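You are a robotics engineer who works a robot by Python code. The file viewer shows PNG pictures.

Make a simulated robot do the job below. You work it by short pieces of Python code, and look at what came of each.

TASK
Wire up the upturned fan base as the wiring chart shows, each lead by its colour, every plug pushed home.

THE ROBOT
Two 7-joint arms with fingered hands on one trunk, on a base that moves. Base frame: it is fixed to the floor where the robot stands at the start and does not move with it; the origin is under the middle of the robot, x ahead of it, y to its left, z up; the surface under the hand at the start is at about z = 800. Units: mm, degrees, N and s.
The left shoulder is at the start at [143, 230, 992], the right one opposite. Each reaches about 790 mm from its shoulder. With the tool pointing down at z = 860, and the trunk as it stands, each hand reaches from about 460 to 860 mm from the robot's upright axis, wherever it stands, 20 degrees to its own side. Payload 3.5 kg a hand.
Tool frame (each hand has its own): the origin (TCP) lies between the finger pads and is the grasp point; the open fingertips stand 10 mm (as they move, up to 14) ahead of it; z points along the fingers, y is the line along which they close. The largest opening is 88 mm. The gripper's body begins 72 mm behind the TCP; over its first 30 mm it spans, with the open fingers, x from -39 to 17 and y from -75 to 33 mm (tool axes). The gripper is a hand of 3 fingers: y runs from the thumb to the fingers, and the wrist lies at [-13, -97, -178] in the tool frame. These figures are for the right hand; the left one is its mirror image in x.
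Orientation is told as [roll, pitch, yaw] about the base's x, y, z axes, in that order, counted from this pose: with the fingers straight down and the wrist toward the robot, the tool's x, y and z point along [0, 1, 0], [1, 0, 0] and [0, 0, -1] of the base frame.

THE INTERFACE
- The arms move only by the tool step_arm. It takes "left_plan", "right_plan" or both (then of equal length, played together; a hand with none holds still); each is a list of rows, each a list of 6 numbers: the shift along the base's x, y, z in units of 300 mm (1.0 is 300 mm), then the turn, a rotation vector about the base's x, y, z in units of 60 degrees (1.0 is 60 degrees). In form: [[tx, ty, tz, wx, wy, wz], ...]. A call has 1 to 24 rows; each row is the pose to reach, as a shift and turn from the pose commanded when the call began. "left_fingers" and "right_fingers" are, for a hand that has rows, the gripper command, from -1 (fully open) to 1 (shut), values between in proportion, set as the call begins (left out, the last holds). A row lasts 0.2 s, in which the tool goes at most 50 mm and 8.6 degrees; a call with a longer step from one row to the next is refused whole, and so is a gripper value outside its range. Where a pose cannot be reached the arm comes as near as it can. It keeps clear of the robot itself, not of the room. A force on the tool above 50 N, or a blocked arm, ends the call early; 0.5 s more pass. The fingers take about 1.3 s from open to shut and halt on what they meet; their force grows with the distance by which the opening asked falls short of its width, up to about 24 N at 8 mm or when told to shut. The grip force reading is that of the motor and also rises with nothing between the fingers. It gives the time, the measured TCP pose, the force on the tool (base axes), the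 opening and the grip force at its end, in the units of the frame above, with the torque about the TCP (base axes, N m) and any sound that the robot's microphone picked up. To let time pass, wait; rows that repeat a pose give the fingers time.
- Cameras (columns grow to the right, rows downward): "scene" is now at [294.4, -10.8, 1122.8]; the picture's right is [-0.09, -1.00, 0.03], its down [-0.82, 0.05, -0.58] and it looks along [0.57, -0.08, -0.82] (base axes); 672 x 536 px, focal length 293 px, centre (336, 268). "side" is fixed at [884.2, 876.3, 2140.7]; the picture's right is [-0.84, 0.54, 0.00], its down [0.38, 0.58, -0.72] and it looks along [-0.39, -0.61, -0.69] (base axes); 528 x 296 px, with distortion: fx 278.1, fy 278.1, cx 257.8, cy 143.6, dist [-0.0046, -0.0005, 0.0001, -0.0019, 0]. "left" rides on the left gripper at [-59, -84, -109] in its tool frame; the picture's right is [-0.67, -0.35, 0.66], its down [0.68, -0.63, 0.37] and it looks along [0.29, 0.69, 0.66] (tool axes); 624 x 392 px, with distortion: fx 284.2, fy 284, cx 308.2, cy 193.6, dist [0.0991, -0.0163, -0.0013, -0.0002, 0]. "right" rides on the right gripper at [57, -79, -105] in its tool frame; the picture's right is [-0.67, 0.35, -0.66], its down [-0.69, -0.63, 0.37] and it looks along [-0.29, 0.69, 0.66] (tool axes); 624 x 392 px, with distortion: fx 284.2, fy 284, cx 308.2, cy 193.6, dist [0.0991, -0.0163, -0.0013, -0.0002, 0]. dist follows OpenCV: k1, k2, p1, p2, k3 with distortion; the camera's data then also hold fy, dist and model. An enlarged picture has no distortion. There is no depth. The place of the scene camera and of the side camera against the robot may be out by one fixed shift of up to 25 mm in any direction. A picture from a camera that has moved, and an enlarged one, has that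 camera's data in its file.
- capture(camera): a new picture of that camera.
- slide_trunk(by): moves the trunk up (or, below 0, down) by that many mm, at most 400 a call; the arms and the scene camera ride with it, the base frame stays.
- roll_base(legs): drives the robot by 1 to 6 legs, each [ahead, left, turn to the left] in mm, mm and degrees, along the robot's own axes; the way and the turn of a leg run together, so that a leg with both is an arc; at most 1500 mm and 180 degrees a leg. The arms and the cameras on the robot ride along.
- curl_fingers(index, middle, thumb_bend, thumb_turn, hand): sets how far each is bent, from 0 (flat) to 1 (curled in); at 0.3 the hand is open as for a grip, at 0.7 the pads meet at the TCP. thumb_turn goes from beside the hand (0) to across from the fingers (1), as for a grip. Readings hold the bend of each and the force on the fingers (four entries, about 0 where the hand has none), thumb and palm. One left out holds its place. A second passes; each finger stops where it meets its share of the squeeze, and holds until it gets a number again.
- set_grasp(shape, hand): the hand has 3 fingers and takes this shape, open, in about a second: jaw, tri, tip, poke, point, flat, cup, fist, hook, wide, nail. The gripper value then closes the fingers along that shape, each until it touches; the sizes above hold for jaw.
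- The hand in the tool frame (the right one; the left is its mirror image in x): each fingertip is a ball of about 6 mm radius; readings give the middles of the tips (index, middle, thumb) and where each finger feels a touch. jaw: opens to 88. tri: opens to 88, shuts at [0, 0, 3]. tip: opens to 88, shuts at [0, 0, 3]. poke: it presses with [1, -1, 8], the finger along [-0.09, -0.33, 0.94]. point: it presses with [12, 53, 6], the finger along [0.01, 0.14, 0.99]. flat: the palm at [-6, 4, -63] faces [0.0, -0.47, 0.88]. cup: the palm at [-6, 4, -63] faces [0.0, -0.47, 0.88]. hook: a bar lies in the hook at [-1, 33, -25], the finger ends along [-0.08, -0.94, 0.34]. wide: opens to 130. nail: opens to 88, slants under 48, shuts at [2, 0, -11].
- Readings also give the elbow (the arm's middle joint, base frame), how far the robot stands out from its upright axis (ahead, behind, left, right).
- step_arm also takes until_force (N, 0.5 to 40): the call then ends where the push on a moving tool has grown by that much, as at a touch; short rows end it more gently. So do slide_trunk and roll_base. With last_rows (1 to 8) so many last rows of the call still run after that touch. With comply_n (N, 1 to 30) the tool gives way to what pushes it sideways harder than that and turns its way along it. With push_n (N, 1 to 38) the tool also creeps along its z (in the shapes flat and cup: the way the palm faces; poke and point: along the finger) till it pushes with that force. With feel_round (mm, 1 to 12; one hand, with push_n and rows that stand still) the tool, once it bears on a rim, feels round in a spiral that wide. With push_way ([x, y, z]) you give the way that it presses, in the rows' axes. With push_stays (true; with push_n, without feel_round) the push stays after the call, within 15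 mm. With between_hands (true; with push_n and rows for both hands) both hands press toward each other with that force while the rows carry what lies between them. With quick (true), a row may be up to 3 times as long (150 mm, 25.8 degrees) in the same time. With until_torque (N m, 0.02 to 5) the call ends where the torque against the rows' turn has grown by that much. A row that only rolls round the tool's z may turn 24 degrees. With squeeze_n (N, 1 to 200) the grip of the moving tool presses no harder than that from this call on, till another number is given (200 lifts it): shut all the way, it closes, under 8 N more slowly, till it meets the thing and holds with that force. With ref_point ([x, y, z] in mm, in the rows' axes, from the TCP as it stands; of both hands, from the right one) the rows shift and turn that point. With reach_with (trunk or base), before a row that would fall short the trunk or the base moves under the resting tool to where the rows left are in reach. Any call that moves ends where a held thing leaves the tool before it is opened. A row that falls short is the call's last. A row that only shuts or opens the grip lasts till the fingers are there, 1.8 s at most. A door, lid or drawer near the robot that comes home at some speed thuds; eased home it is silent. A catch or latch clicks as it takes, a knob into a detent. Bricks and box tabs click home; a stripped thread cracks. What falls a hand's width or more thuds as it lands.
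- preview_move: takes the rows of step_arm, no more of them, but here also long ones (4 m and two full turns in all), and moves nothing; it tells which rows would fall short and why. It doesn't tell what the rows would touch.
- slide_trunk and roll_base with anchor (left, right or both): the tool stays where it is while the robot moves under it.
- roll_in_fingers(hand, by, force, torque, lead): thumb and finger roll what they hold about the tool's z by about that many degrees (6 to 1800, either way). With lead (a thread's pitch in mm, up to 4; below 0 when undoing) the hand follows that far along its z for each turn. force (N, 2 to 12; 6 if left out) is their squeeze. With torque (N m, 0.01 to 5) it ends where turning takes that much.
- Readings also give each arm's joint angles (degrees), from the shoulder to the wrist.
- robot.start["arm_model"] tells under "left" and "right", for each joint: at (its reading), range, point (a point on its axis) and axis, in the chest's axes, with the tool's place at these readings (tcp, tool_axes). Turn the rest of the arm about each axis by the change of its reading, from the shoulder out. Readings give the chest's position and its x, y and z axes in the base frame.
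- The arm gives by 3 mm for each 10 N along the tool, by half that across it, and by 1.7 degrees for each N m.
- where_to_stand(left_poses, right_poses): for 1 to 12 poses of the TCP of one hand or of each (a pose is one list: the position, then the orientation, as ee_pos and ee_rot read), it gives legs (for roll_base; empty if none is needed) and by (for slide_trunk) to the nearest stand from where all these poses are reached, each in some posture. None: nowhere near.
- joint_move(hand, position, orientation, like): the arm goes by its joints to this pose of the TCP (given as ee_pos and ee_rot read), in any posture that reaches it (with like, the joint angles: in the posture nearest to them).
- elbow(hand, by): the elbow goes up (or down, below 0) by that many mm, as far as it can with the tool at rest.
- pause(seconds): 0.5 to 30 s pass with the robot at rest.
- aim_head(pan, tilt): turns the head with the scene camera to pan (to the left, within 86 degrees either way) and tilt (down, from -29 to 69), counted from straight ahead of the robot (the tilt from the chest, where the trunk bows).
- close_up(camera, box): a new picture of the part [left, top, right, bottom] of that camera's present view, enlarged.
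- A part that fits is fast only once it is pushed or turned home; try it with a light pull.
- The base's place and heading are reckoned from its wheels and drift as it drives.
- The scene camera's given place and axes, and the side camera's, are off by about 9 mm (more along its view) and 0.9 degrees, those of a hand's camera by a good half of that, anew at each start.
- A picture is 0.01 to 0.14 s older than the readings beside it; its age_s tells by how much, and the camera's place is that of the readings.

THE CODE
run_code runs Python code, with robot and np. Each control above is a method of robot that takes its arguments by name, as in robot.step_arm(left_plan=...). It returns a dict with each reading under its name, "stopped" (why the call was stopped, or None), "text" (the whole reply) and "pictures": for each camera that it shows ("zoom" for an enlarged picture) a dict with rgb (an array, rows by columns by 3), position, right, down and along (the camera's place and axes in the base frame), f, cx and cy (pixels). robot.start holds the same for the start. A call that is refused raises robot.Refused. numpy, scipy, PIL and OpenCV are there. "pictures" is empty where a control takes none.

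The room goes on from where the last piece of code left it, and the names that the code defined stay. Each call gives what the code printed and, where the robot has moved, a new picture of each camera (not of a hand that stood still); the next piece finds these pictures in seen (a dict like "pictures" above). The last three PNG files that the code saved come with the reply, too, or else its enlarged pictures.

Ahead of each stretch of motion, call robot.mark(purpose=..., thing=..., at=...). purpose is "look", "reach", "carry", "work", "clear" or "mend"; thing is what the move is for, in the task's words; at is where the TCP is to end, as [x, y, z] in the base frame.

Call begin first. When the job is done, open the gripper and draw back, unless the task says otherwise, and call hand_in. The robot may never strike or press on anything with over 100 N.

Request:
begin()

```text
The code runs in /workdir/runs/start0.
time_s: 0.0
left_ee_pos: [449.5, 263.5, 1145.6]
left_ee_rot: [0.0, 0.1, 0.1]
left_force: [0.2, 0.3, -0.5]
left_ft_torque: [-0.02, 0.01, 0.02]
left_grip_width: 87.6
left_grip_force: 0.0
left_shape: jaw
left_bend: [0.3, 0.3, 0.3, 0.97]
left_finger forces: [0.0, 0.0, 0.0, 0.0, 0.1, 0.1]
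left_fingertips: [[-5.0, 49.6, 1.8], [9.1, 50.0, 2.9], [0.1, -49.8, 1.0]]
left_joint angles: [140.2, 90.1, -55.4, 107.1, 157.9, -141.8, 107.5]
left_elbow: [262.5, 469.6, 1133.1]
right_ee_pos: [516.2, -190.7, 1137.5]
right_ee_rot: [0.0, 0.1, 0.0]
right_force: [-0.3, 0.3, 0.3]
right_ft_torque: [0.02, 0.03, -0.02]
right_grip_width: 87.2
right_grip_force: 0.1
right_shape: jaw
right_bend: [0.3, 0.3, 0.3, 0.97]
right_finger forces: [0.1, 0.0, 0.0, 0.0, 0.0, 0.0]
right_fingertips: [[5.4, 48.9, 2.8], [-9.3, 50.4, 3.2], [0.4, -49.8, 1.0]]
right_joint angles: [148.9, 77.0, -74.0, 98.9, -124.1, 123.3, -167.3]
right_elbow: [299.4, -417.9, 1165.5]
trunk travel left (down, up): [-75.0, 380.0]
robot x, y, heading: [-1.8, 2.0, -0.2]
stands out: [581.0, 244.0, 540.0, 485.0]
chest position: [86.5, 0.2, 978.5]
chest axes: [[0.9282, -0.0001, -0.3721], [0.0, 1.0, -0.0003], [0.3721, 0.0003, 0.9282]]
head pan, tilt: [-5.3, 33.0]
at 0 s; pictures: scene, right, left, side
```

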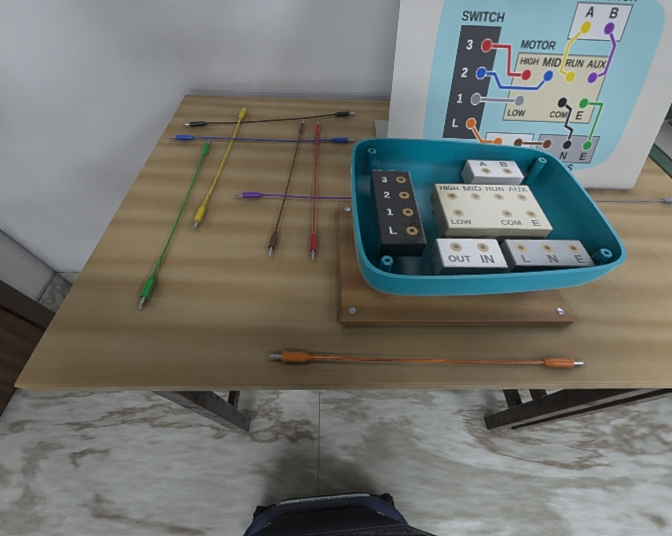

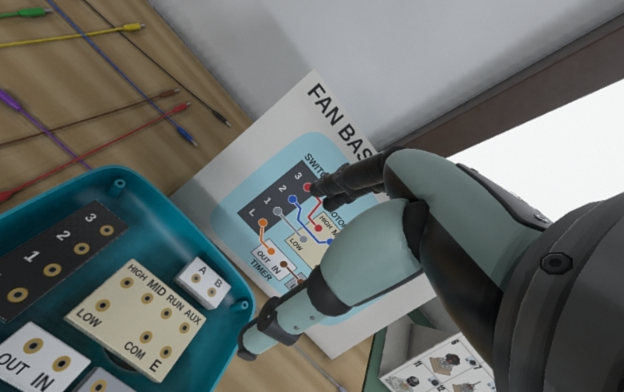

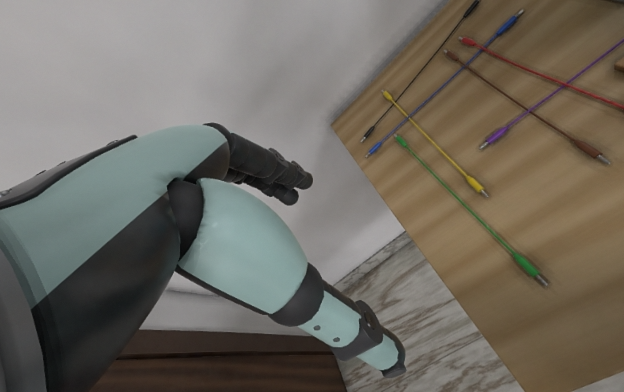

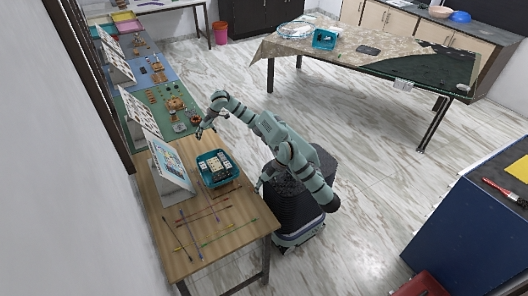

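```python
import json
from PIL import Image
print(robot.start.keys())
print(json.dumps(robot.start['arm_model'],default=str))
for k,p in robot.start['pictures'].items():
    print(k,{a:b for a,b in p.items() if a!='rgb'})
r=robot.close_up(camera='scene',box=[420,0,660,190])
print(r['text'])
r=robot.close_up(camera='scene',box=[340,125,640,330])
r=robot.close_up(camera='scene',box=[120,90,380,320])
```

```text
dict_keys(['stopped', 'text', 'time_s', 'left_ee_pos', 'left_ee_rot', 'left_force', 'left_ft_torque', 'left_grip_width', 'left_grip_force', 'left_shape', 'left_bend', 'left_finger forces', 'left_fingertips', 'left_joint angles', 'left_elbow', 'right_ee_pos', 'right_ee_rot', 'right_force', 'right_ft_torque', 'right_grip_width', 'right_grip_force', 'right_shape', 'right_bend', 'right_finger forces', 'right_fingertips', 'right_joint angles', 'right_elbow', 'trunk travel left (down, up)', 'robot x, y, heading', 'stands out', 'chest position', 'chest axes', 'head pan, tilt', 'pictures', 'arm_model'])
{"left": {"at": [140.15, 90.09, -55.38, 107.12, 157.92, -141.77, 107.53], "range": [[-66.0, 170.0], [-23.0, 147.0], [-147.0, 147.0], [2.0, 144.0], [-164.0, 164.0], [-164.0, 164.0], [-172.0, 172.0]], "point": [[35.4, 172.7, 0.1], [48.1, 229.7, 33.8], [64.9, 306.2, 78.9], [105.9, 469.6, 208.7], [112.2, 420.6, 290.9], [113.5, 276.0, 420.9], [160.6, 276.1, 392.6]], "axis": [[0.0014, -0.9553, -0.2958], [-0.7704, -0.1896, 0.6087], [-0.1861, -0.8463, -0.4991], [0.9804, -0.1268, -0.1506], [-0.0065, 0.7436, -0.6686], [-0.854, 0.26, -0.4506], [-0.8574, -0.0004, 0.5147]], "slides": [false, false, false, false, false, false, false], "tcp": [270.0, 263.4, 292.4], "tool_axes": [[-0.0007, 1.0, -0.0004], [0.9271, 0.0008, 0.3749], [0.3749, -0.0001, -0.9271]]}, "right": {"at": [148.86, 77.01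, -74.02, 98.87, -124.07, 123.31, -167.32], "range": [[-66.0, 170.0], [-23.0, 147.0], [-147.0, 147.0], [2.0, 144.0], [-164.0, 164.0], [-164.0, 164.0], [-172.0, 172.0]], "point": [[35.5, -173.3, 0.0], [45.6, -229.8, 35.3], [68.9, -292.9, 95.6], [128.6, -419.6, 255.8], [150.4, -362.0, 329.3], [179.4, -203.9, 438.7], [226.6, -203.9, 410.4]], "axis": [[-0.0012, -0.9554, 0.2953], [0.8581, -0.1526, -0.4903], [0.2571, -0.6989, 0.6674], [-0.9473, -0.0457, 0.3171], [0.1492, 0.8131, 0.5628], [0.3308, 0.8451, -0.4199], [0.8572, 0.0004, -0.515]], "slides": [false, false, false, false, false, false, false], "tcp": [335.9, -191.1, 310.1], "tool_axes": [[0.0, 1.0, 0.0008], [0.9272, -0.0003, 0.3747], [0.3747, 0.0007, -0.9272]]}}
scene {'position': array([ 294.4,  -10.8, 1122.8]), 'right': array([-0.0852, -0.9958,  0.0344]), 'down': array([-0.8152,  0.0498, -0.5771]), 'along': array([ 0.5729, -0.0773, -0.816 ]), 'f': 292.8, 'cx': 336.0, 'cy': 268.0, 'age_s': 0.013}
right {'position': array([ 438.1, -133.8, 1243.4]), 'right': array([ 0.3477, -0.6711,  0.6548]), 'down': array([-0.6308, -0.6841, -0.3661]), 'along': array([ 0.6936, -0.2858, -0.6612]), 'f': 284.2, 'cx': 308.2, 'cy': 193.6, 'fy': 284.0, 'dist': array([ 0.0991, -0.0163, -0.0013, -0.0002,  0.    ]), 'model': 'radial', 'age_s': 0.043}
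left {'position': array([ 368.3,  205.8, 1255.8]), 'right': array([-0.3475, -0.6712, -0.6548]), 'down': array([-0.6319,  0.6836, -0.3654]), 'along': array([ 0.6928,  0.2868, -0.6617]), 'f': 284.2, 'cx': 308.2, 'cy': 193.6, 'fy': 284.0, 'dist': array([ 0.0991, -0.0163, -0.0013, -0.0002,  0.    ]), 'model': 'radial', 'age_s': 0.042}
side {'position': array([ 884.2,  876.3, 2140.7]), 'right': array([-0.8412,  0.5408,  0.    ]), 'down': array([ 0.3751,  0.5835, -0.7203]), 'along': array([-0.3895, -0.6059, -0.6937]), 'f': 278.1, 'cx': 257.8, 'cy': 143.6, 'fy': 278.1, 'dist': array([-0.0046, -0.0005,  0.0001, -0.0019,  0.    ]), 'model': 'radial', 'age_s': 0.033}
2.80 times; it has an f, cx and cy of its own
at 0 s; pictures: 002_zoom.png, 003_zoom.png, 004_zoom.png
```

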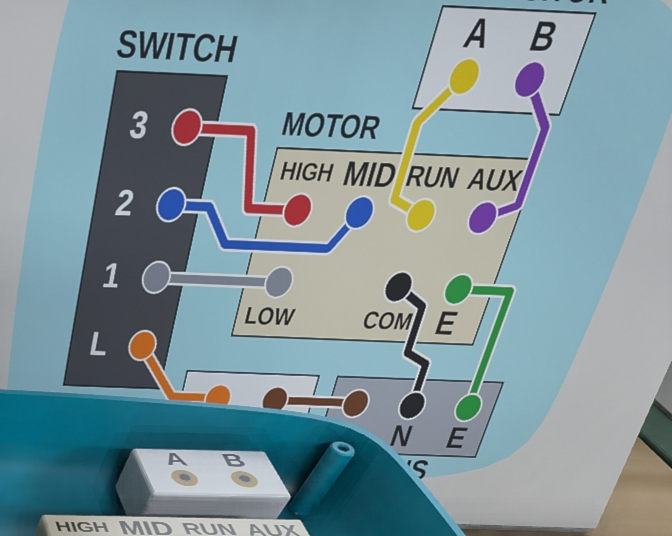

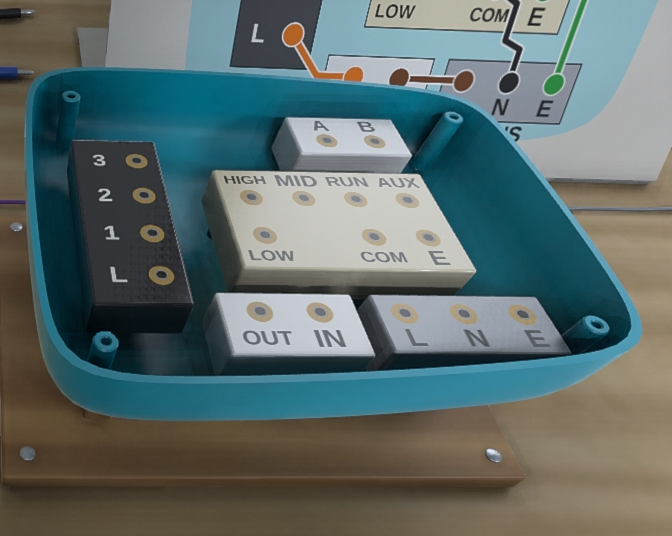

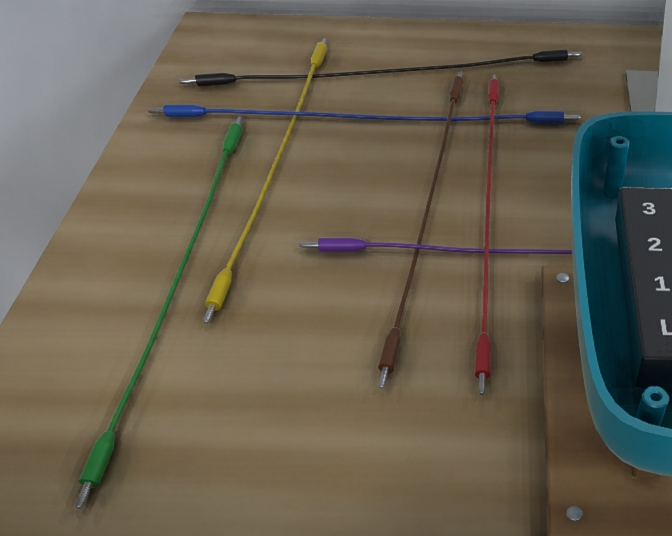

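```python
r=robot.close_up(camera='right',box=[160,60,460,380])
r=robot.close_up(camera='side',box=[130,120,290,290])
r=robot.close_up(camera='left',box=[330,0,624,300])
```

```text
at 0 s; pictures: 005_zoom.png, 006_zoom.png, 007_zoom.png
```

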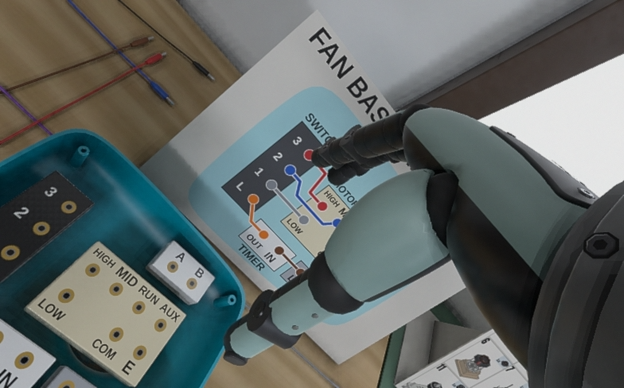

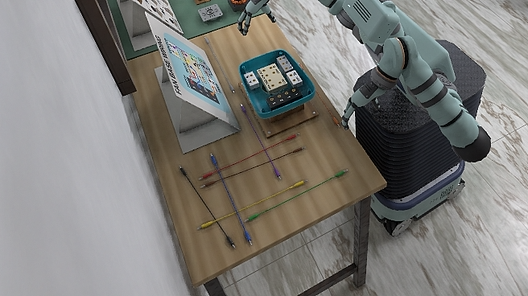

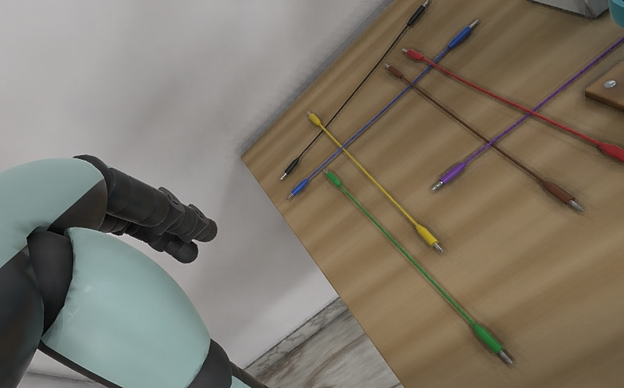

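```python
r=robot.close_up(camera='side',box=[185,145,255,215])
r=robot.close_up(camera='scene',box=[255,310,367,400])
r=robot.close_up(camera='scene',box=[560,150,672,240])
```

```text
at 0 s; pictures: 008_zoom.png, 009_zoom.png, 010_zoom.png
```

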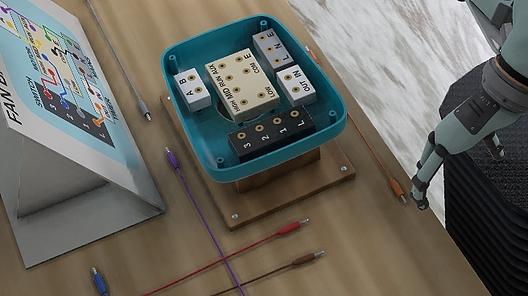

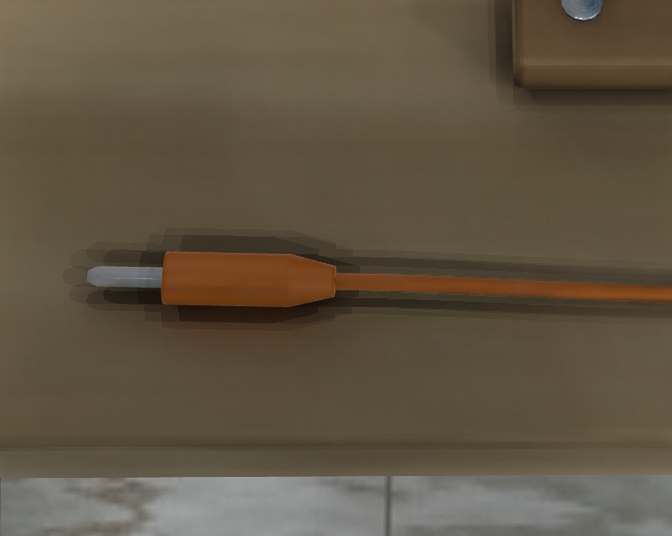

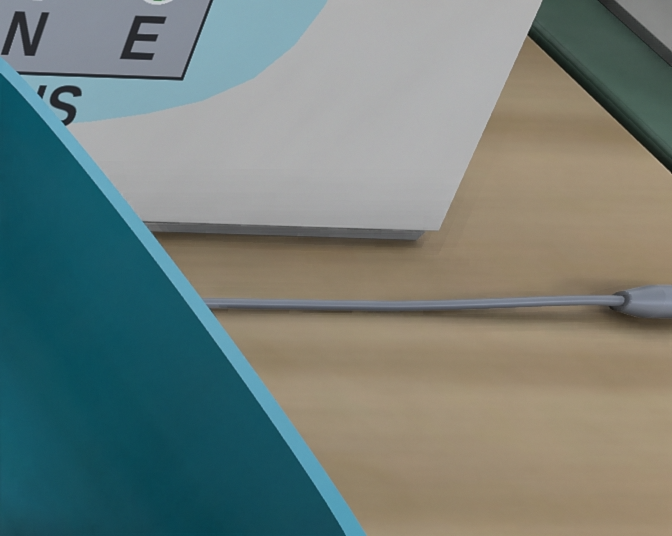

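```python
import cv2, os
from scipy.spatial.transform import Rotation as Rot
from scipy.optimize import least_squares
np.set_printoptions(precision=2,suppress=True,linewidth=160)
def camR(p):
    R=np.stack([p['right'],p['down'],p['along']],1).astype(float)
    u,s,vt=np.linalg.svd(R); return u@vt
def ndc(p,uv):
    uv=np.array(uv,float).reshape(-1,2)
    K=np.array([[p['f'],0,p['cx']],[0,p.get('fy',p['f']),p['cy']],[0,0,1]])
    d=np.array(p.get('dist',np.zeros(5)),float)
    return cv2.undistortPoints(uv.reshape(-1,1,2),K,d).reshape(-1,2)
def ray(p,uv):
    n=ndc(p,uv)[0]; d=camR(p)@np.array([n[0],n[1],1]); return np.array(p['position'],float),d/np.linalg.norm(d)
def onz(p,uv,z):
    o,d=ray(p,uv); return o+d*(z-o[2])/d[2]
def proj(p,X):
    X=np.array(X,float).reshape(-1,3); c=(X-p['position'])@camR(p)
    K=np.array([[p['f'],0,p['cx']],[0,p.get('fy',p['f']),p['cy']],[0,0,1]])
    d=np.array(p.get('dist',np.zeros(5)),float)
    return cv2.projectPoints(c,np.zeros(3),np.zeros(3),K,d)[0].reshape(-1,2)
def tri(rays):
    A=np.zeros((3,3));b=np.zeros(3)
    for o,d in rays:
        M=np.eye(3)-np.outer(d,d);A+=M;b+=M@o
    X=np.linalg.solve(A,b)
    return X,[np.linalg.norm(np.cross(X-o,d)) for o,d in rays]
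def zoom(cam,box):
    return robot.close_up(camera=cam,box=[int(round(b)) for b in box])['pictures']['zoom']
def save(p,name):
    Image.fromarray(np.asarray(p['rgb'] if isinstance(p,dict) else p).astype(np.uint8)).save(name)
S0=robot.start['pictures']
zs=zoom('scene',[365,150,600,280]); zr=zoom('right',[0,190,240,392]); zd=zoom('side',[190,145,245,195])
for z in (zs,zr,zd): print({a:b for a,b in z.items() if a!='rgb'}, z['rgb'].shape)
print(os.listdir('.'))
```

```text
{'position': array([ 294.4,  -10.8, 1122.8]), 'right': array([-0.09, -1.  ,  0.03]), 'down': array([-0.82,  0.05, -0.58]), 'along': array([ 0.57, -0.08, -0.82]), 'f': 837.1, 'cx': -82.9, 'cy': 419.6, 'age_s': 0.013} (536, 672, 3)
{'position': array([ 438.1, -133.8, 1243.4]), 'right': array([ 0.35, -0.67,  0.65]), 'down': array([-0.63, -0.68, -0.37]), 'along': array([ 0.69, -0.29, -0.66]), 'f': 569.2, 'cx': 619.6, 'cy': 7.0, 'age_s': 0.043} (388, 624, 3)
{'position': array([ 884.2,  876.3, 2140.7]), 'right': array([-0.84,  0.54,  0.  ]), 'down': array([ 0.38,  0.58, -0.72]), 'along': array([-0.39, -0.61, -0.69]), 'f': 1645.4, 'cx': 502.0, 'cy': -8.1, 'age_s': 0.033} (296, 528, 3)
['now.json', '.link', '.new', '.mark', '.shown', 'printed.txt', 'pics']
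at 0 s; pictures: 011_zoom.png, 012_zoom.png, 013_zoom.png
```

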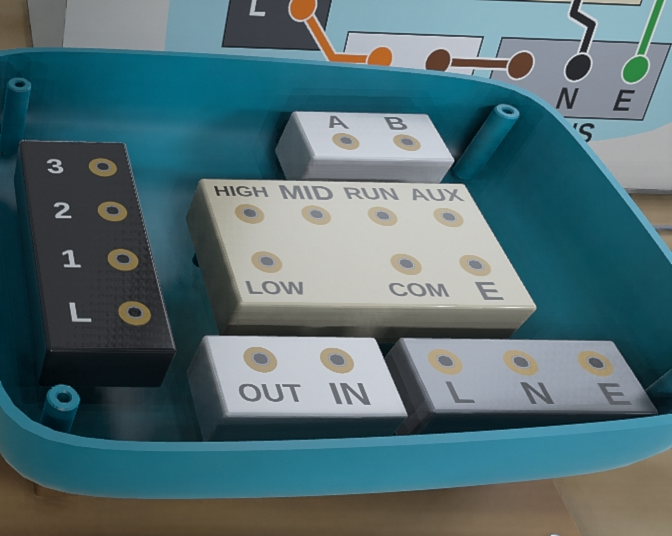

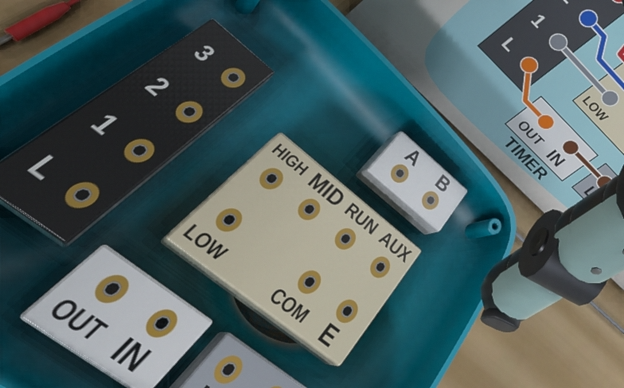

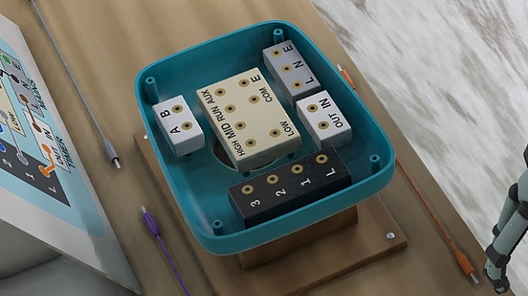

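```python
ps={'3':(102,167),'2':(112,211),'1':(122,259),'SL':(134,313),'HIGH':(249,213),'MID':(316,215),'RUN':(382,216),'AUX':(448,217),'LOW':(266,261),'COM':(406,264),'ME':(474,265),'A':(345,141),'B':(406,143),'OUT':(260,359),'IN':(337,360),'L':(444,362),'N':(520,362),'E':(595,363)}
pr={'3':(233,77),'2':(189,111),'1':(139,150),'SL':(82,194),'HIGH':(271,178),'MID':(308,209),'RUN':(345,239),'AUX':(380,267),'LOW':(229,219),'COM':(309,282),'ME':(346,311),'A':(399,173),'B':(430,200),'OUT':(111,288),'IN':(161,323),'L':(228,369)}
pd={'3':(247,189),'2':(272,179),'1':(297,168),'SL':(322,158),'HIGH':(251,143),'MID':(241,126),'RUN':(230,109),'AUX':(220,92),'LOW':(275,133),'COM':(254,99),'ME':(244,82),'A':(187,125),'B':(177,108),'OUT':(323,125),'IN':(312,107),'L':(297,85),'N':(287,69),'E':(277,53)}
def refine_sock(p,uv,rad):
    im=p['rgb'].astype(float); u,v=uv
    for it in range(3):
        x0,y0=int(round(u)),int(round(v))
        ys,xs=np.mgrid[max(0,y0-rad-2):min(im.shape[0],y0+rad+3),max(0,x0-rad-2):min(im.shape[1],x0+rad+3)]
        pa=im[ys,xs]; yel=(pa[...,0]+pa[...,1])/2-pa[...,2]; yel=yel/(pa.sum(-1)/3+20)
        ins=((xs-u)**2+(ys-v)**2<(rad+2)**2)
        hi=np.percentile(yel[ins],92); edge=((xs-u)**2+(ys-v)**2>(rad+1)**2); lo=np.median(yel[edge])
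        m=((yel>(hi+lo)/2)&ins).astype(np.uint8)
        n,lab,st,c=cv2.connectedComponentsWithStats(m)
        k=1+np.argmax(st[1:,4]); pts=np.argwhere(lab==k)[:,::-1]
        hull=cv2.convexHull(pts.astype(np.int32)); mm=np.zeros_like(m); cv2.fillConvexPoly(mm,hull,1)
        u=xs[mm>0].mean(); v=ys[mm>0].mean()
    return np.array([u,v])
ps2={k:refine_sock(zs,v,18) for k,v in ps.items()}
pr2={k:refine_sock(zr,v,18) for k,v in pr.items()}
pd2={k:refine_sock(zd,v,6) for k,v in pd.items()}
for k in ps:
    rs=[ray(zs,ps2[k]),ray(zd,pd2[k])]
    X,e=tri(rs); s=f'{k:5s} {ps2[k]-ps[k]} {pd2[k]-pd[k]} scene+side {X} {np.array(e)}'
    if k in pr:
        X,e=tri([ray(zs,ps2[k]),ray(zr,pr2[k])]); s+=f' {pr2[k]-pr[k]} scene+right {X} {np.array(e)}'
    print(s)
```

```text
3     [ 0.44 -0.1 ] [0.06 0.  ] scene+side [ 548.01 -104.88  916.89] [6.9 6.9] [-0.32  0.36] scene+right [ 543.65 -109.22  924.64] [0.97 0.97]
2     [ 0.02 -0.07] [ 0.15 -0.14] scene+side [ 522.4  -102.69  917.49] [6.97 6.97] [-0.23  0.54] scene+right [ 520.79 -107.9   923.46] [0.81 0.81]
1     [0.58 0.23] [-0.27  0.51] scene+side [ 496.91 -100.64  918.27] [6.88 6.88] [-0.23  0.11] scene+right [ 497.74 -106.51  922.27] [0.56 0.56]
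SL    [ 0.26 -0.21] [-0.95  0.27] scene+side [471.45 -98.56 919.07] [6.8 6.8] [-0.35  0.58] scene+right [ 474.48 -105.2   920.85] [0.33 0.33]
HIGH  [-0.41  0.4 ] [-0.84 -0.53] scene+side [ 519.08 -153.45  918.41] [5.78 5.78] [-0.06  0.13] scene+right [ 517.05 -155.96  924.38] [0.36 0.36]
MID   [-0.11 -0.33] [-1.07 -0.86] scene+side [ 517.31 -178.45  918.8 ] [5.38 5.38] [0.53 0.02] scene+right [ 514.94 -179.42  925.06] [1.02 1.02]
RUN   [ 0.07 -0.1 ] [-0.5 -0.5] scene+side [ 516.03 -203.56  918.76] [4.98 4.98] [-0.18 -0.72] scene+right [ 513.1  -202.71  925.48] [1.63 1.63]
AUX   [-0.08  0.01] [-0.04 -0.13] scene+side [ 514.19 -228.2   919.25] [4.58 4.58] [-0.37 -0.15] scene+right [ 511.13 -225.94  925.96] [2.1 2.1]
LOW   [0.11 0.53] [-0.31 -0.15] scene+side [ 493.45 -151.01  919.3 ] [5.88 5.88] [-0.49  0.52] scene+right [ 493.92 -154.84  923.33] [0.64 0.64]
COM   [-0.25 -0.09] [0. 0.] scene+side [ 490.11 -200.59  920.09] [4.9 4.9] [-0.18 -0.22] scene+right [ 490.01 -201.78  924.42] [1.86 1.86]
ME    [ 0.57 -0.01] [-0.47  0.55] scene+side [ 488.82 -225.75  920.15] [4.32 4.32] [ 0.45 -0.09] scene+right [ 488.12 -225.03  924.88] [2.38 2.38]
A     [ 0.24 -0.04] [-0.45  0.45] scene+side [ 561.3  -207.73  917.4 ] [5.26 5.26] [ 0.12 -0.03] scene+right [ 553.35 -204.4   927.34] [1.17 1.17]
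B     [ 0.36 -0.85] [-0.12  0.44] scene+side [ 559.75 -232.91  917.64] [4.85 4.85] [-0.05 -0.03] scene+right [ 551.46 -227.57  927.75] [1.68 1.68]
OUT   [-0.07  0.22] [ 0.12 -0.32] scene+side [ 449.2  -133.4   921.01] [6.04 6.04] [0.42 0.49] scene+right [ 453.66 -140.1   920.65] [0.85 0.85]
IN    [-0.48  0.08] [0.19 0.83] scene+side [ 447.59 -157.86  921.64] [5.45 5.45] [0.19 0.04] scene+right [ 451.77 -163.85  921.31] [1.47 1.47]
L     [ 0.7 -0.7] [-0.23 -0.57] scene+side [ 445.54 -192.98  922.1 ] [4.63 4.63] [-0.19  0.12] scene+right [ 449.08 -197.35  922.23] [2.35 2.35]
N     [0.13 0.35] [-0.8  -0.58] scene+side [ 444.14 -217.85  922.16] [4.11 4.11]
E     [0.03 0.09] [-0.96 -0.45] scene+side [ 442.62 -242.58  922.45] [3.59 3.59]
at 0 s; pictures: none, as the robot has not moved
```

```python
za=zoom('scene',[165,95,365,235]); 
zb=zoom('left',[345,0,624,300])
zc=zoom('side',[175,190,250,272])
zc2=zoom('side',[178,190,246,228]); zc3=zoom('side',[180,228,248,270])
save(za,'a.png'); save(zc2,'b.png'); save(zc3,'c.png')
```

```text
at 0 s; pictures: a.png, b.png, c.png
```

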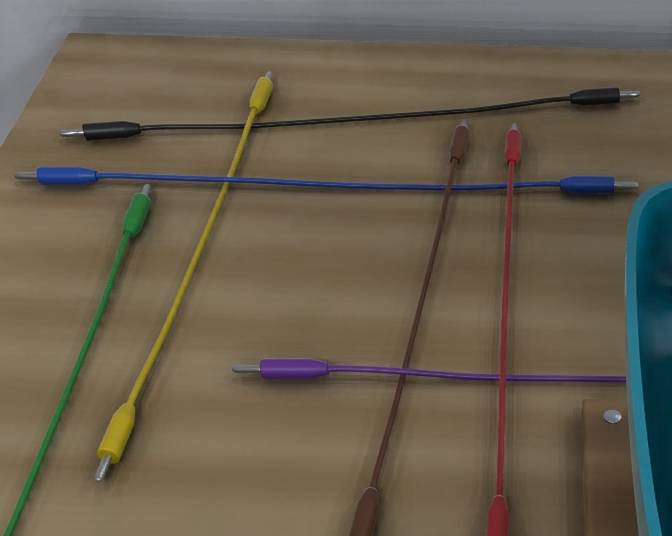

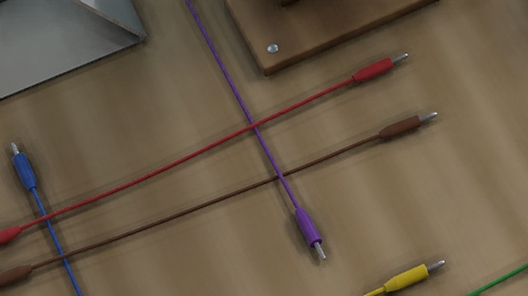

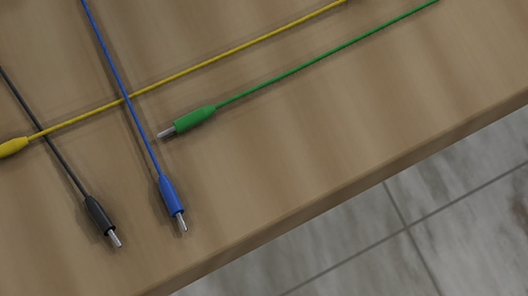

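```python
sc=S0['scene']; sd=S0['side']; cl=S0['left']; cr=S0['right']
# body centres in the start pictures
pl_scene={'orange_l':(296,357),'orange_r':(559,363),'green_n':(149,287),'green_f':(206,149),'yellow_n':(200,214),'yellow_f':(243,114),'brown_n':(273,241),'brown_f':(302,128),'red_n':(313,242),'red_f':(318,129),'purple_l':(253,195),'blue_l':(185,138),'blue_r':(340,141),'black_l':(198,124),'black_r':(342,114)}
P0={k:onz(sc,v,805) for k,v in pl_scene.items()}
for k,v in P0.items(): print(k,v,proj(cl,v),proj(sd,v),proj(cr,v))
def montage(ims,cols=4,w=250):
    ims=[cv2.resize(np.asarray(i),(w,int(w*i.shape[0]/i.shape[1])),interpolation=cv2.INTER_AREA) for i in ims]
    h=max(i.shape[0] for i in ims); rows=(len(ims)+cols-1)//cols
    M=np.zeros((rows*h,cols*w,3),np.uint8)
    for n,i in enumerate(ims): M[(n//cols)*h:(n//cols)*h+i.shape[0],(n%cols)*w:(n%cols+1)*w]=i
    return M
def zoom_at(cam,uv,k=6):
    W,H={'scene':(672,536),'side':(528,296),'left':(624,392),'right':(624,392)}[cam]
    w,h=W/k,H/k
    x0=np.clip(uv[0]-w/2,0,W-w); y0=np.clip(uv[1]-h/2,0,H-h)
    return zoom(cam,[x0,y0,x0+w,y0+h])
Zs={k:zoom_at('scene',v) for k,v in pl_scene.items()}
save(montage([z['rgb'] for z in Zs.values()],4,300),'a.png')
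save(zb,'b.png')
save(zoom('side',[140,135,290,280]),'c.png')
```

```text
orange_l [401.84  12.78 805.  ] [[812.39 206.82]] [[247.39 190.69]] [[-275.28  314.05]]
orange_r [ 373.61 -277.37  805.  ] [[-1112.32   575.95]] [[228.15 158.45]] [[ 71.74 524.79]]
green_n [502.94 193.2  805.  ] [[504.31 247.62]] [[248.67 222.12]] [[-336.12   53.6 ]]
green_f [796.1  172.73 805.  ] [[391.21 130.5 ]] [[196.28 247.56]] [[55.55  4.71]]
yellow_n [628.53 153.93 805.  ] [[458.8  171.39]] [[224.39 228.09]] [[-80.72  46.1 ]]
yellow_f [919.02 118.43 805.  ] [[380.11  86.01]] [[168.66 251.63]] [[150.88  21.89]]
brown_n [569.39  43.84 805.  ] [[566.95 136.74]] [[224.58 207.75]] [[-32.35 151.79]]
brown_f [862.51  -2.29 805.  ] [[442.38  45.7 ]] [[171.08 227.27]] [[186.27  88.  ]]
red_n [564.39 -12.23 805.  ] [[619.19 103.08]] [[220.76 200.25]] [[ 18.35 191.19]]
red_f [858.07 -33.98 805.  ] [[458.24  31.49]] [[169.79 222.33]] [[198.67 102.64]]
purple_l [667.4   78.97 805.  ] [[481.91 123.73]] [[211.42 220.96]] [[31.53 90.85]]
blue_l [833.01 217.11 805.  ] [[366.14 137.91]] [[192.93 258.95]] [[ 48.96 -27.81]]
blue_r [814.68 -74.03 805.  ] [[496.35  16.31]] [[174.87 213.01]] [[201.83 129.65]]
black_l [882.   202.21 805.  ] [[360.52 122.27]] [[182.17 261.83]] [[ 88.1  -21.25]]
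black_r [915.34 -87.71 805.  ] [[461.72  -0.49]] [[156.03 219.97]] [[236.04 111.95]]
at 0 s; pictures: a.png, b.png, c.png
```

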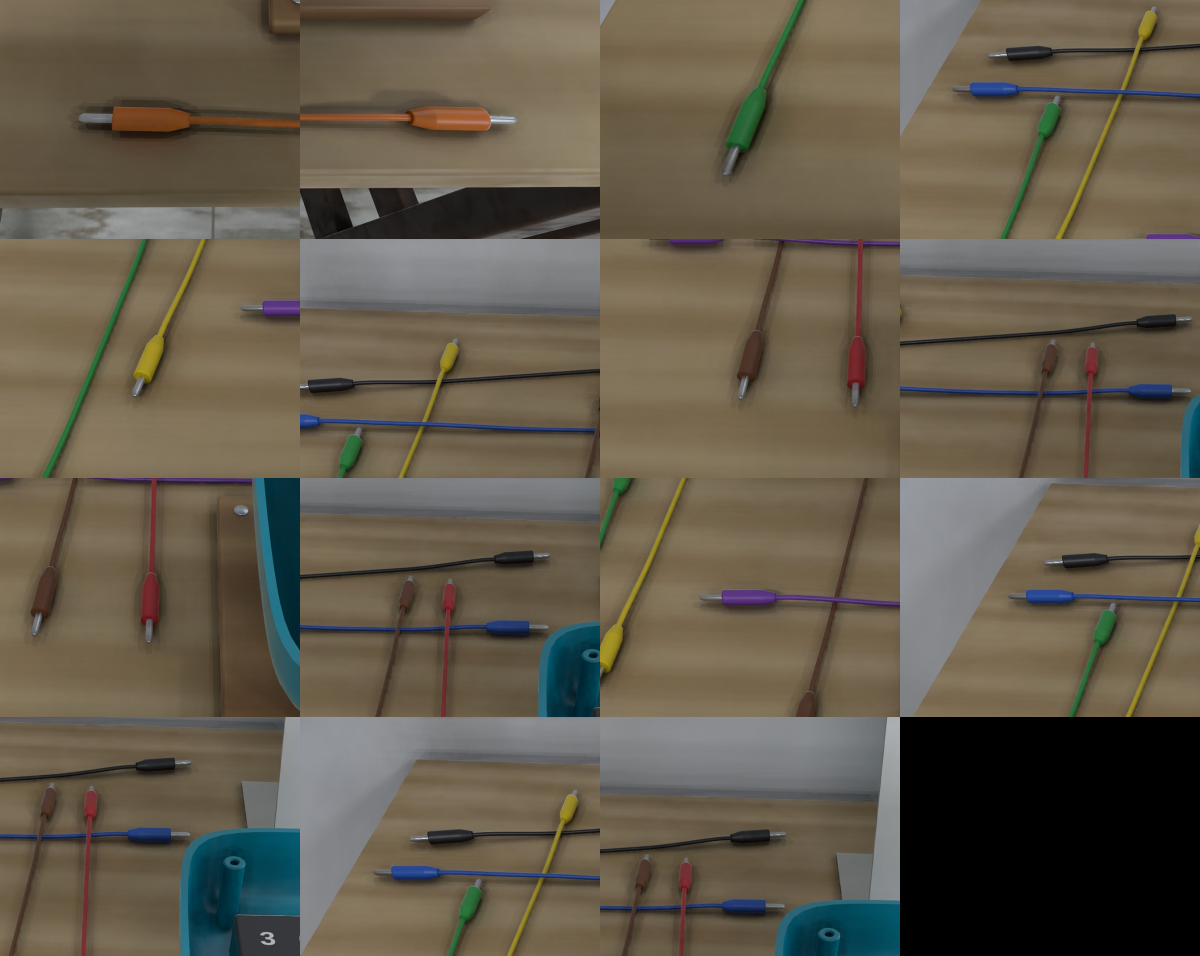

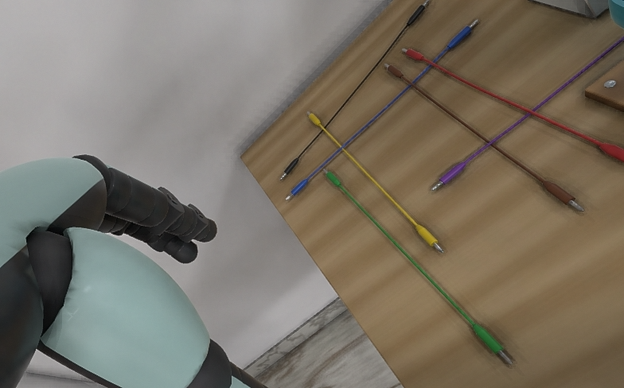

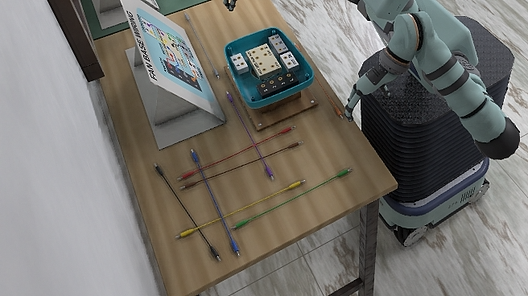

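```python
def blob(p,uv,rad=45,open_frac=0.55,show=None):
    # colour blob of a plug body around uv (a point on it) in picture p; cord removed by opening
    im=cv2.GaussianBlur(p['rgb'],(0,0),1.0); lab=cv2.cvtColor(im,cv2.COLOR_RGB2LAB).astype(float)
    H,W=lab.shape[:2]; u,v=int(round(uv[0])),int(round(uv[1]))
    ys,xs=np.mgrid[:H,:W]; rr=np.hypot(xs-u,ys-v)
    fg=np.median(lab[rr<4],0); bg=np.median(lab[(rr>rad*0.8)&(rr<rad*1.3)],0)
    w=np.array([0.25,1,1]); d=(fg-bg)*w
    t=((lab-bg)*w)@d/(d@d)
    m=((t>0.5)&(rr<rad*2.2)).astype(np.uint8)
    m=cv2.morphologyEx(m,cv2.MORPH_CLOSE,np.ones((5,5),np.uint8))
    dt=cv2.distanceTransform(m,cv2.DIST_L2,5); r=dt[rr<rad*0.6].max()
    k=int(2*round(r*open_frac)+1); m=cv2.morphologyEx(m,cv2.MORPH_OPEN,cv2.getStructuringElement(cv2.MORPH_ELLIPSE,(k,k)))
    n,l,st,c=cv2.connectedComponentsWithStats(m); j=1+np.argmin([np.hypot(*(cc-uv)) for cc in c[1:]])
    if show is not None:
        v_=p['rgb'].copy(); cs,_=cv2.findContours((l==j).astype(np.uint8),cv2.RETR_EXTERNAL,cv2.CHAIN_APPROX_NONE); cv2.drawContours(v_,cs,-1,(255,255,255),1)
        x0=int(np.clip(c[j][0]-90,0,W-180)); y0=int(np.clip(c[j][1]-90,0,H-180)); show.append(v_[y0:y0+180,x0:x0+180])
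    return c[j]
def reproj(pa,uv,pb):
    o,d=ray(pa,uv); return proj(pb,o+d*500)[0]
pl_left={'green_n':(526,266),'green_f':(400,140),'yellow_n':(477,185),'yellow_f':(388,96),'brown_n':(587,149),'brown_f':(452,56),'purple_l':(497,135),'blue_l':(376,149),'blue_r':(508,25),'black_l':(369,132),'black_r':(472,9),'red_f':(467,42)}
zd2=zoom('side',[140,135,290,280])
pl_side={'green_n':(342,173),'green_f':(239,225),'yellow_n':(295,184),'yellow_f':(186,233),'brown_n':(292,145),'brown_f':(188,186),'red_n':(286,130),'red_f':(187,175),'purple_l':(270,171),'purple_r':(229,97),'blue_l':(235,246),'blue_r':(195,157),'black_l':(215,252),'black_r':(159,171)}
pl_right={'red_f':(180,107),'brown_f':(165,95),'blue_r':(184,133),'black_r':(219,116),'yellow_f':(132,27),'green_f':(33,14),'purple_l':(10,100)}
obs=[]; show=[]
for k,z in Zs.items(): obs.append(('scene',k,z,blob(z,reproj(sc,pl_scene[k],z),60,show=show)))
for k,v in pl_left.items():
    z=zoom_at('left',v); obs.append(('left',k,z,blob(z,reproj(cl,v,z),50,show=show)))
for k,v in pl_right.items():
    z=zoom_at('right',v); obs.append(('right',k,z,blob(z,reproj(cr,v,z),50,show=show)))
for k,v in pl_side.items():
    u=reproj(zd2,v,sd); z=zoom_at('side',u); obs.append(('side',k,z,blob(z,reproj(sd,u,z),25,show=show)))
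save(montage(show,8,150),'a.png')
```

```text
at 0 s; pictures: a.png
```

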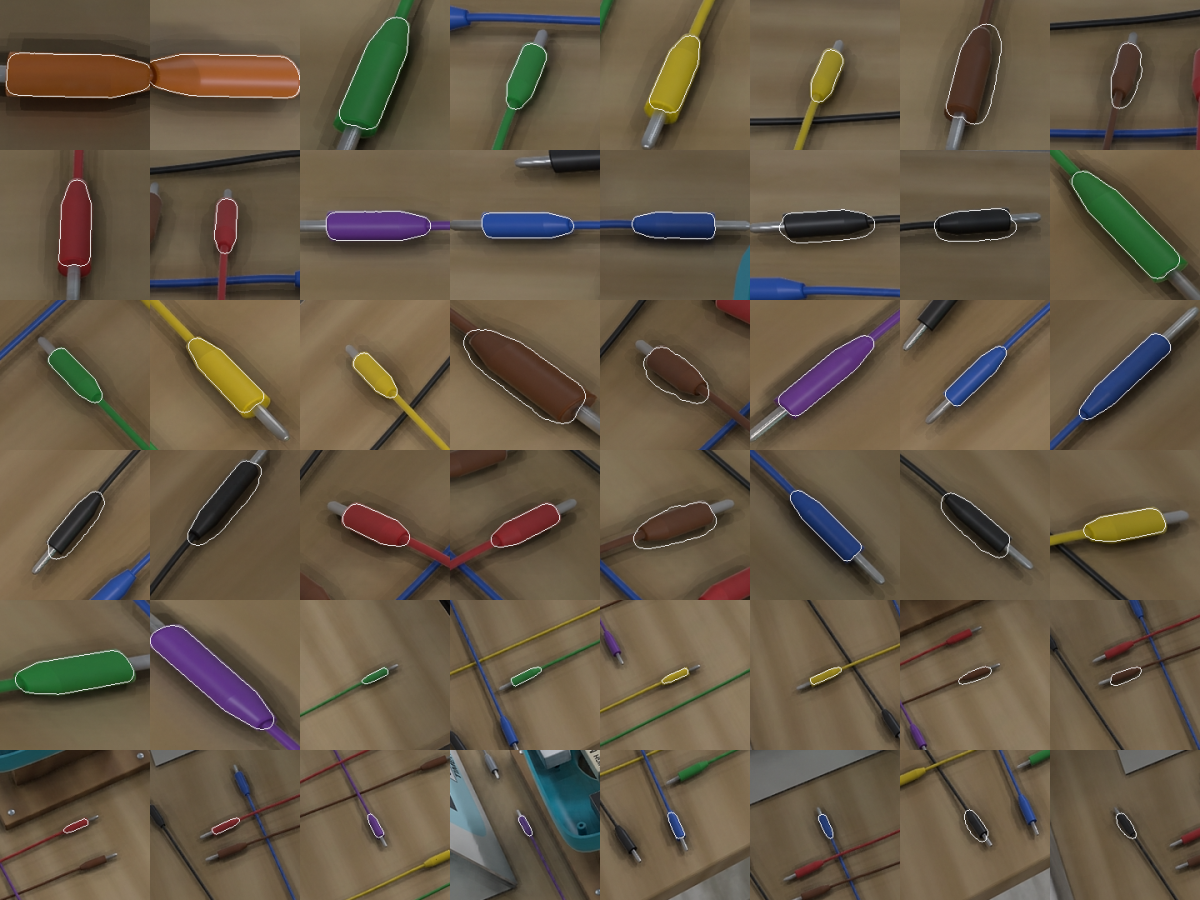

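```python
obs_all=[(c,k,z,uv,(4.0 if k[:5] in('black','brown') else 1.5)) for c,k,z,uv in obs]
for k in ps:
    obs_all.append(('scene','s'+k,zs,ps2[k],0.5)); obs_all.append(('side','s'+k,zd,pd2[k],0.7))
    if k in pr: obs_all.append(('right','s'+k,zr,pr2[k],0.5))
cams=['scene','side','left','right']
pk=sorted({o[1] for o in obs_all if o[1][0]!='s'}); sk=['s'+k for k in ps]
def corr(p,e):
    # e: shift (camera axes), rotation vector (camera axes, deg)
    R=camR(p); R2=R@Rot.from_rotvec(np.radians(e[3:])).as_matrix()
    q=dict(p); q['position']=np.array(p['position'])+R@e[:3]; q['right'],q['down'],q['along']=R2.T; return q
def unpack(x):
    E={c:x[6*i:6*i+6] for i,c in enumerate(cams)}; zt,zsock=x[24:26]; X={}
    for i,k in enumerate(pk): X[k]=np.array([*x[26+2*i:28+2*i],zt])
    o=26+2*len(pk)
    for i,k in enumerate(sk): X[k]=np.array([*x[o+2*i:o+2*i+2],zsock])
    return E,X
def res(x):
    E,X=unpack(x); r=[]
    for c,k,z,uv,s in obs_all: r+=list((proj(corr(z,E[c]),X[k])[0]-uv)/s)
    for c in cams:
        sp,sr=(14,0.6) if c in('scene','side') else (3,0.3)
        r+=list(E[c][:3]/sp)+list(E[c][3:]/sr)
    return np.array(r)
x0=[0]*24+[800,920]
for k in pk: x0+=list(P0.get(k,np.array([660,-200,0]))[:2])
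for k in sk: x0+=list(onz(zs,ps2[k[1:]],920)[:2])
sol=least_squares(res,np.array(x0,float),loss='soft_l1')
E,X=unpack(sol.x); print(sol.cost,np.std(sol.fun)); 
cov=np.linalg.inv(sol.jac.T@sol.jac); sdv=np.sqrt(np.diag(cov)); print(sdv[:30])
for c in cams: print(c,E[c],camR(S0[c])@E[c][:3])
for k,v in X.items(): print(k,v)
for a,b in [('3','2'),('2','1'),('1','SL'),('HIGH','MID'),('MID','RUN'),('RUN','AUX'),('HIGH','LOW'),('A','B'),('OUT','IN'),('L','N'),('N','E')]: print(a,b,np.linalg.norm(X['s'+a]-X['s'+b]))
```

```text
21.725004429684393 0.5348064201893264
[ 3.12  3.28  7.78  0.1   0.16  0.19  8.46  9.98 14.61  0.26  0.28  0.22  2.62  2.82  7.6   0.22  0.21  0.21  4.14  2.72  7.74  0.17  0.22  0.19  9.47  8.61
  9.31  3.67  9.67  3.79]
scene [-3.22 20.33  5.37 -0.13 -0.49 -0.64] [-13.22   3.81 -16.22]
side [-5.44 14.2   7.39  0.15 -0.02  0.13] [  7.02   0.86 -15.35]
left [ 0.26  0.52  8.85  0.01 -0.12  0.2 ] [ 5.71  2.72 -6.22]
right [  3.82   0.52 -11.32   0.06   0.22  -0.24] [-6.86  0.32  9.79]
black_l [846.74 207.94 797.14]
black_r [881.91 -73.07 797.14]
blue_l [801.36 222.14 797.14]
blue_r [788.99 -61.21 797.14]
brown_f [829.06  10.16 797.14]
brown_n [549.43  50.21 797.14]
green_f [763.83 179.06 797.14]
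green_n [480.81 195.67 797.14]
orange_l [384.71  17.88 797.14]
orange_r [ 361.41 -265.27  797.14]
purple_l [641.36  86.48 797.14]
purple_r [ 627.14 -196.46  797.14]
red_f [825.69 -20.77 797.14]
red_n [542.38  -4.55 797.14]
yellow_f [885.46 128.19 797.14]
yellow_n [603.46 157.77 797.14]
s3 [ 550.76 -108.14  892.77]
s2 [ 524.64 -106.62  892.77]
s1 [ 498.54 -105.08  892.77]
sSL [ 472.37 -103.58  892.77]
sHIGH [ 521.62 -159.73  892.77]
sMID [ 519.98 -185.97  892.77]
sRUN [ 518.52 -212.05  892.77]
sAUX [ 516.94 -238.14  892.77]
sLOW [ 495.44 -158.27  892.77]
sCOM [ 492.31 -210.55  892.77]
sME [ 490.81 -236.62  892.77]
sA [ 564.74 -214.69  892.77]
sB [ 563.26 -240.88  892.77]
sOUT [ 449.98 -141.58  892.77]
sIN [ 448.46 -167.69  892.77]
sL [ 446.31 -204.83  892.77]
sN [ 444.69 -230.92  892.77]
sE [ 443.2  -257.04  892.77]
3 2 26.15823198413575
2 1 26.150363729670612
1 SL 26.215895396463793
HIGH MID 26.290622464446407
MID RUN 26.11647520072576
RUN AUX 26.14450190585405
HIGH LOW 26.214894900498663
A B 26.234828128923805
OUT IN 26.153102174876885
L N 26.143273670626808
N E 26.159872230196974
at 0 s; pictures: none, as the robot has not moved
```

```python
C=lambda p,c: corr(p,E[c])
zt=zoom('side',[186,140,252,200]); 
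def draw(p,pts,col=(255,0,0),lab=None,im=None):
    im=p['rgb'].copy() if im is None else im
    for i,u in enumerate(proj(p,pts)):
        if np.all(np.abs(u)<5000):
            cv2.circle(im,(int(round(u[0])),int(round(u[1]))),2,col,-1)
            if lab: cv2.putText(im,lab[i],(int(u[0])+4,int(u[1])),0,0.4,col,1)
    return im
# post tops
z3=zoom('scene',[340,125,640,330])
for a,b,c in [((70,97),(216,224),(119,184)),((453,117),(151,80),(244,304)),((105,342),(374,159),None),((595,326),(277,32),None)]:
    rs=[ray(C(z3,'scene'),a),ray(C(zd,'side'),b)]
    if c: rs.append(ray(C(cr,'right'),c))
    print('post',tri(rs))
# rim outline from the scene camera at trial heights, drawn in the side picture
rim=[(30,75),(60,68),(200,69),(350,80),(450,96),(490,113),(560,205),(630,305),(641,330),(620,352),(560,366),(400,378),(250,382),(130,382),(80,368),(55,325),(35,220),(24,120)]
im=None
for zz,col in [(880,(255,0,0)),(895,(255,255,0)),(910,(255,0,255))]:
    pts=[onz(C(z3,'scene'),u,zz) for u in rim]; im=draw(C(zd,'side'),pts,col,im=im)
    print(zz,np.min(pts,0),np.max(pts,0))
save(cv2.resize(im,None,fx=2,fy=2),'a.png')
zg=zoom('side',[160,115,240,195]); save(cv2.resize(zg['rgb'],None,fx=2,fy=2),'b.png')
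```

```text
post (array([595.35, -79.81, 899.85]), [np.float64(0.7018382286636199), np.float64(0.9157179781720974), np.float64(1.0948055974079078)])
post (array([ 571.54, -283.44,  901.58]), [np.float64(0.47046807782910793), np.float64(0.3133324463305258), np.float64(0.604170706191428)])
post (array([431.84, -69.95, 899.44]), [np.float64(0.19415359485916733), np.float64(0.1941535948592881)])
post (array([ 430.91, -277.51,  899.11]), [np.float64(0.14539397437245727), np.float64(0.14539397437244417)])
880 [ 421.4 -337.9  880. ] [656.66 -53.94 880.  ]
895 [ 412.12 -315.99  895.  ] [631.8  -50.84 895.  ]
910 [ 402.83 -294.09  910.  ] [606.94 -47.73 910.  ]
at 0 s; pictures: a.png, b.png
```

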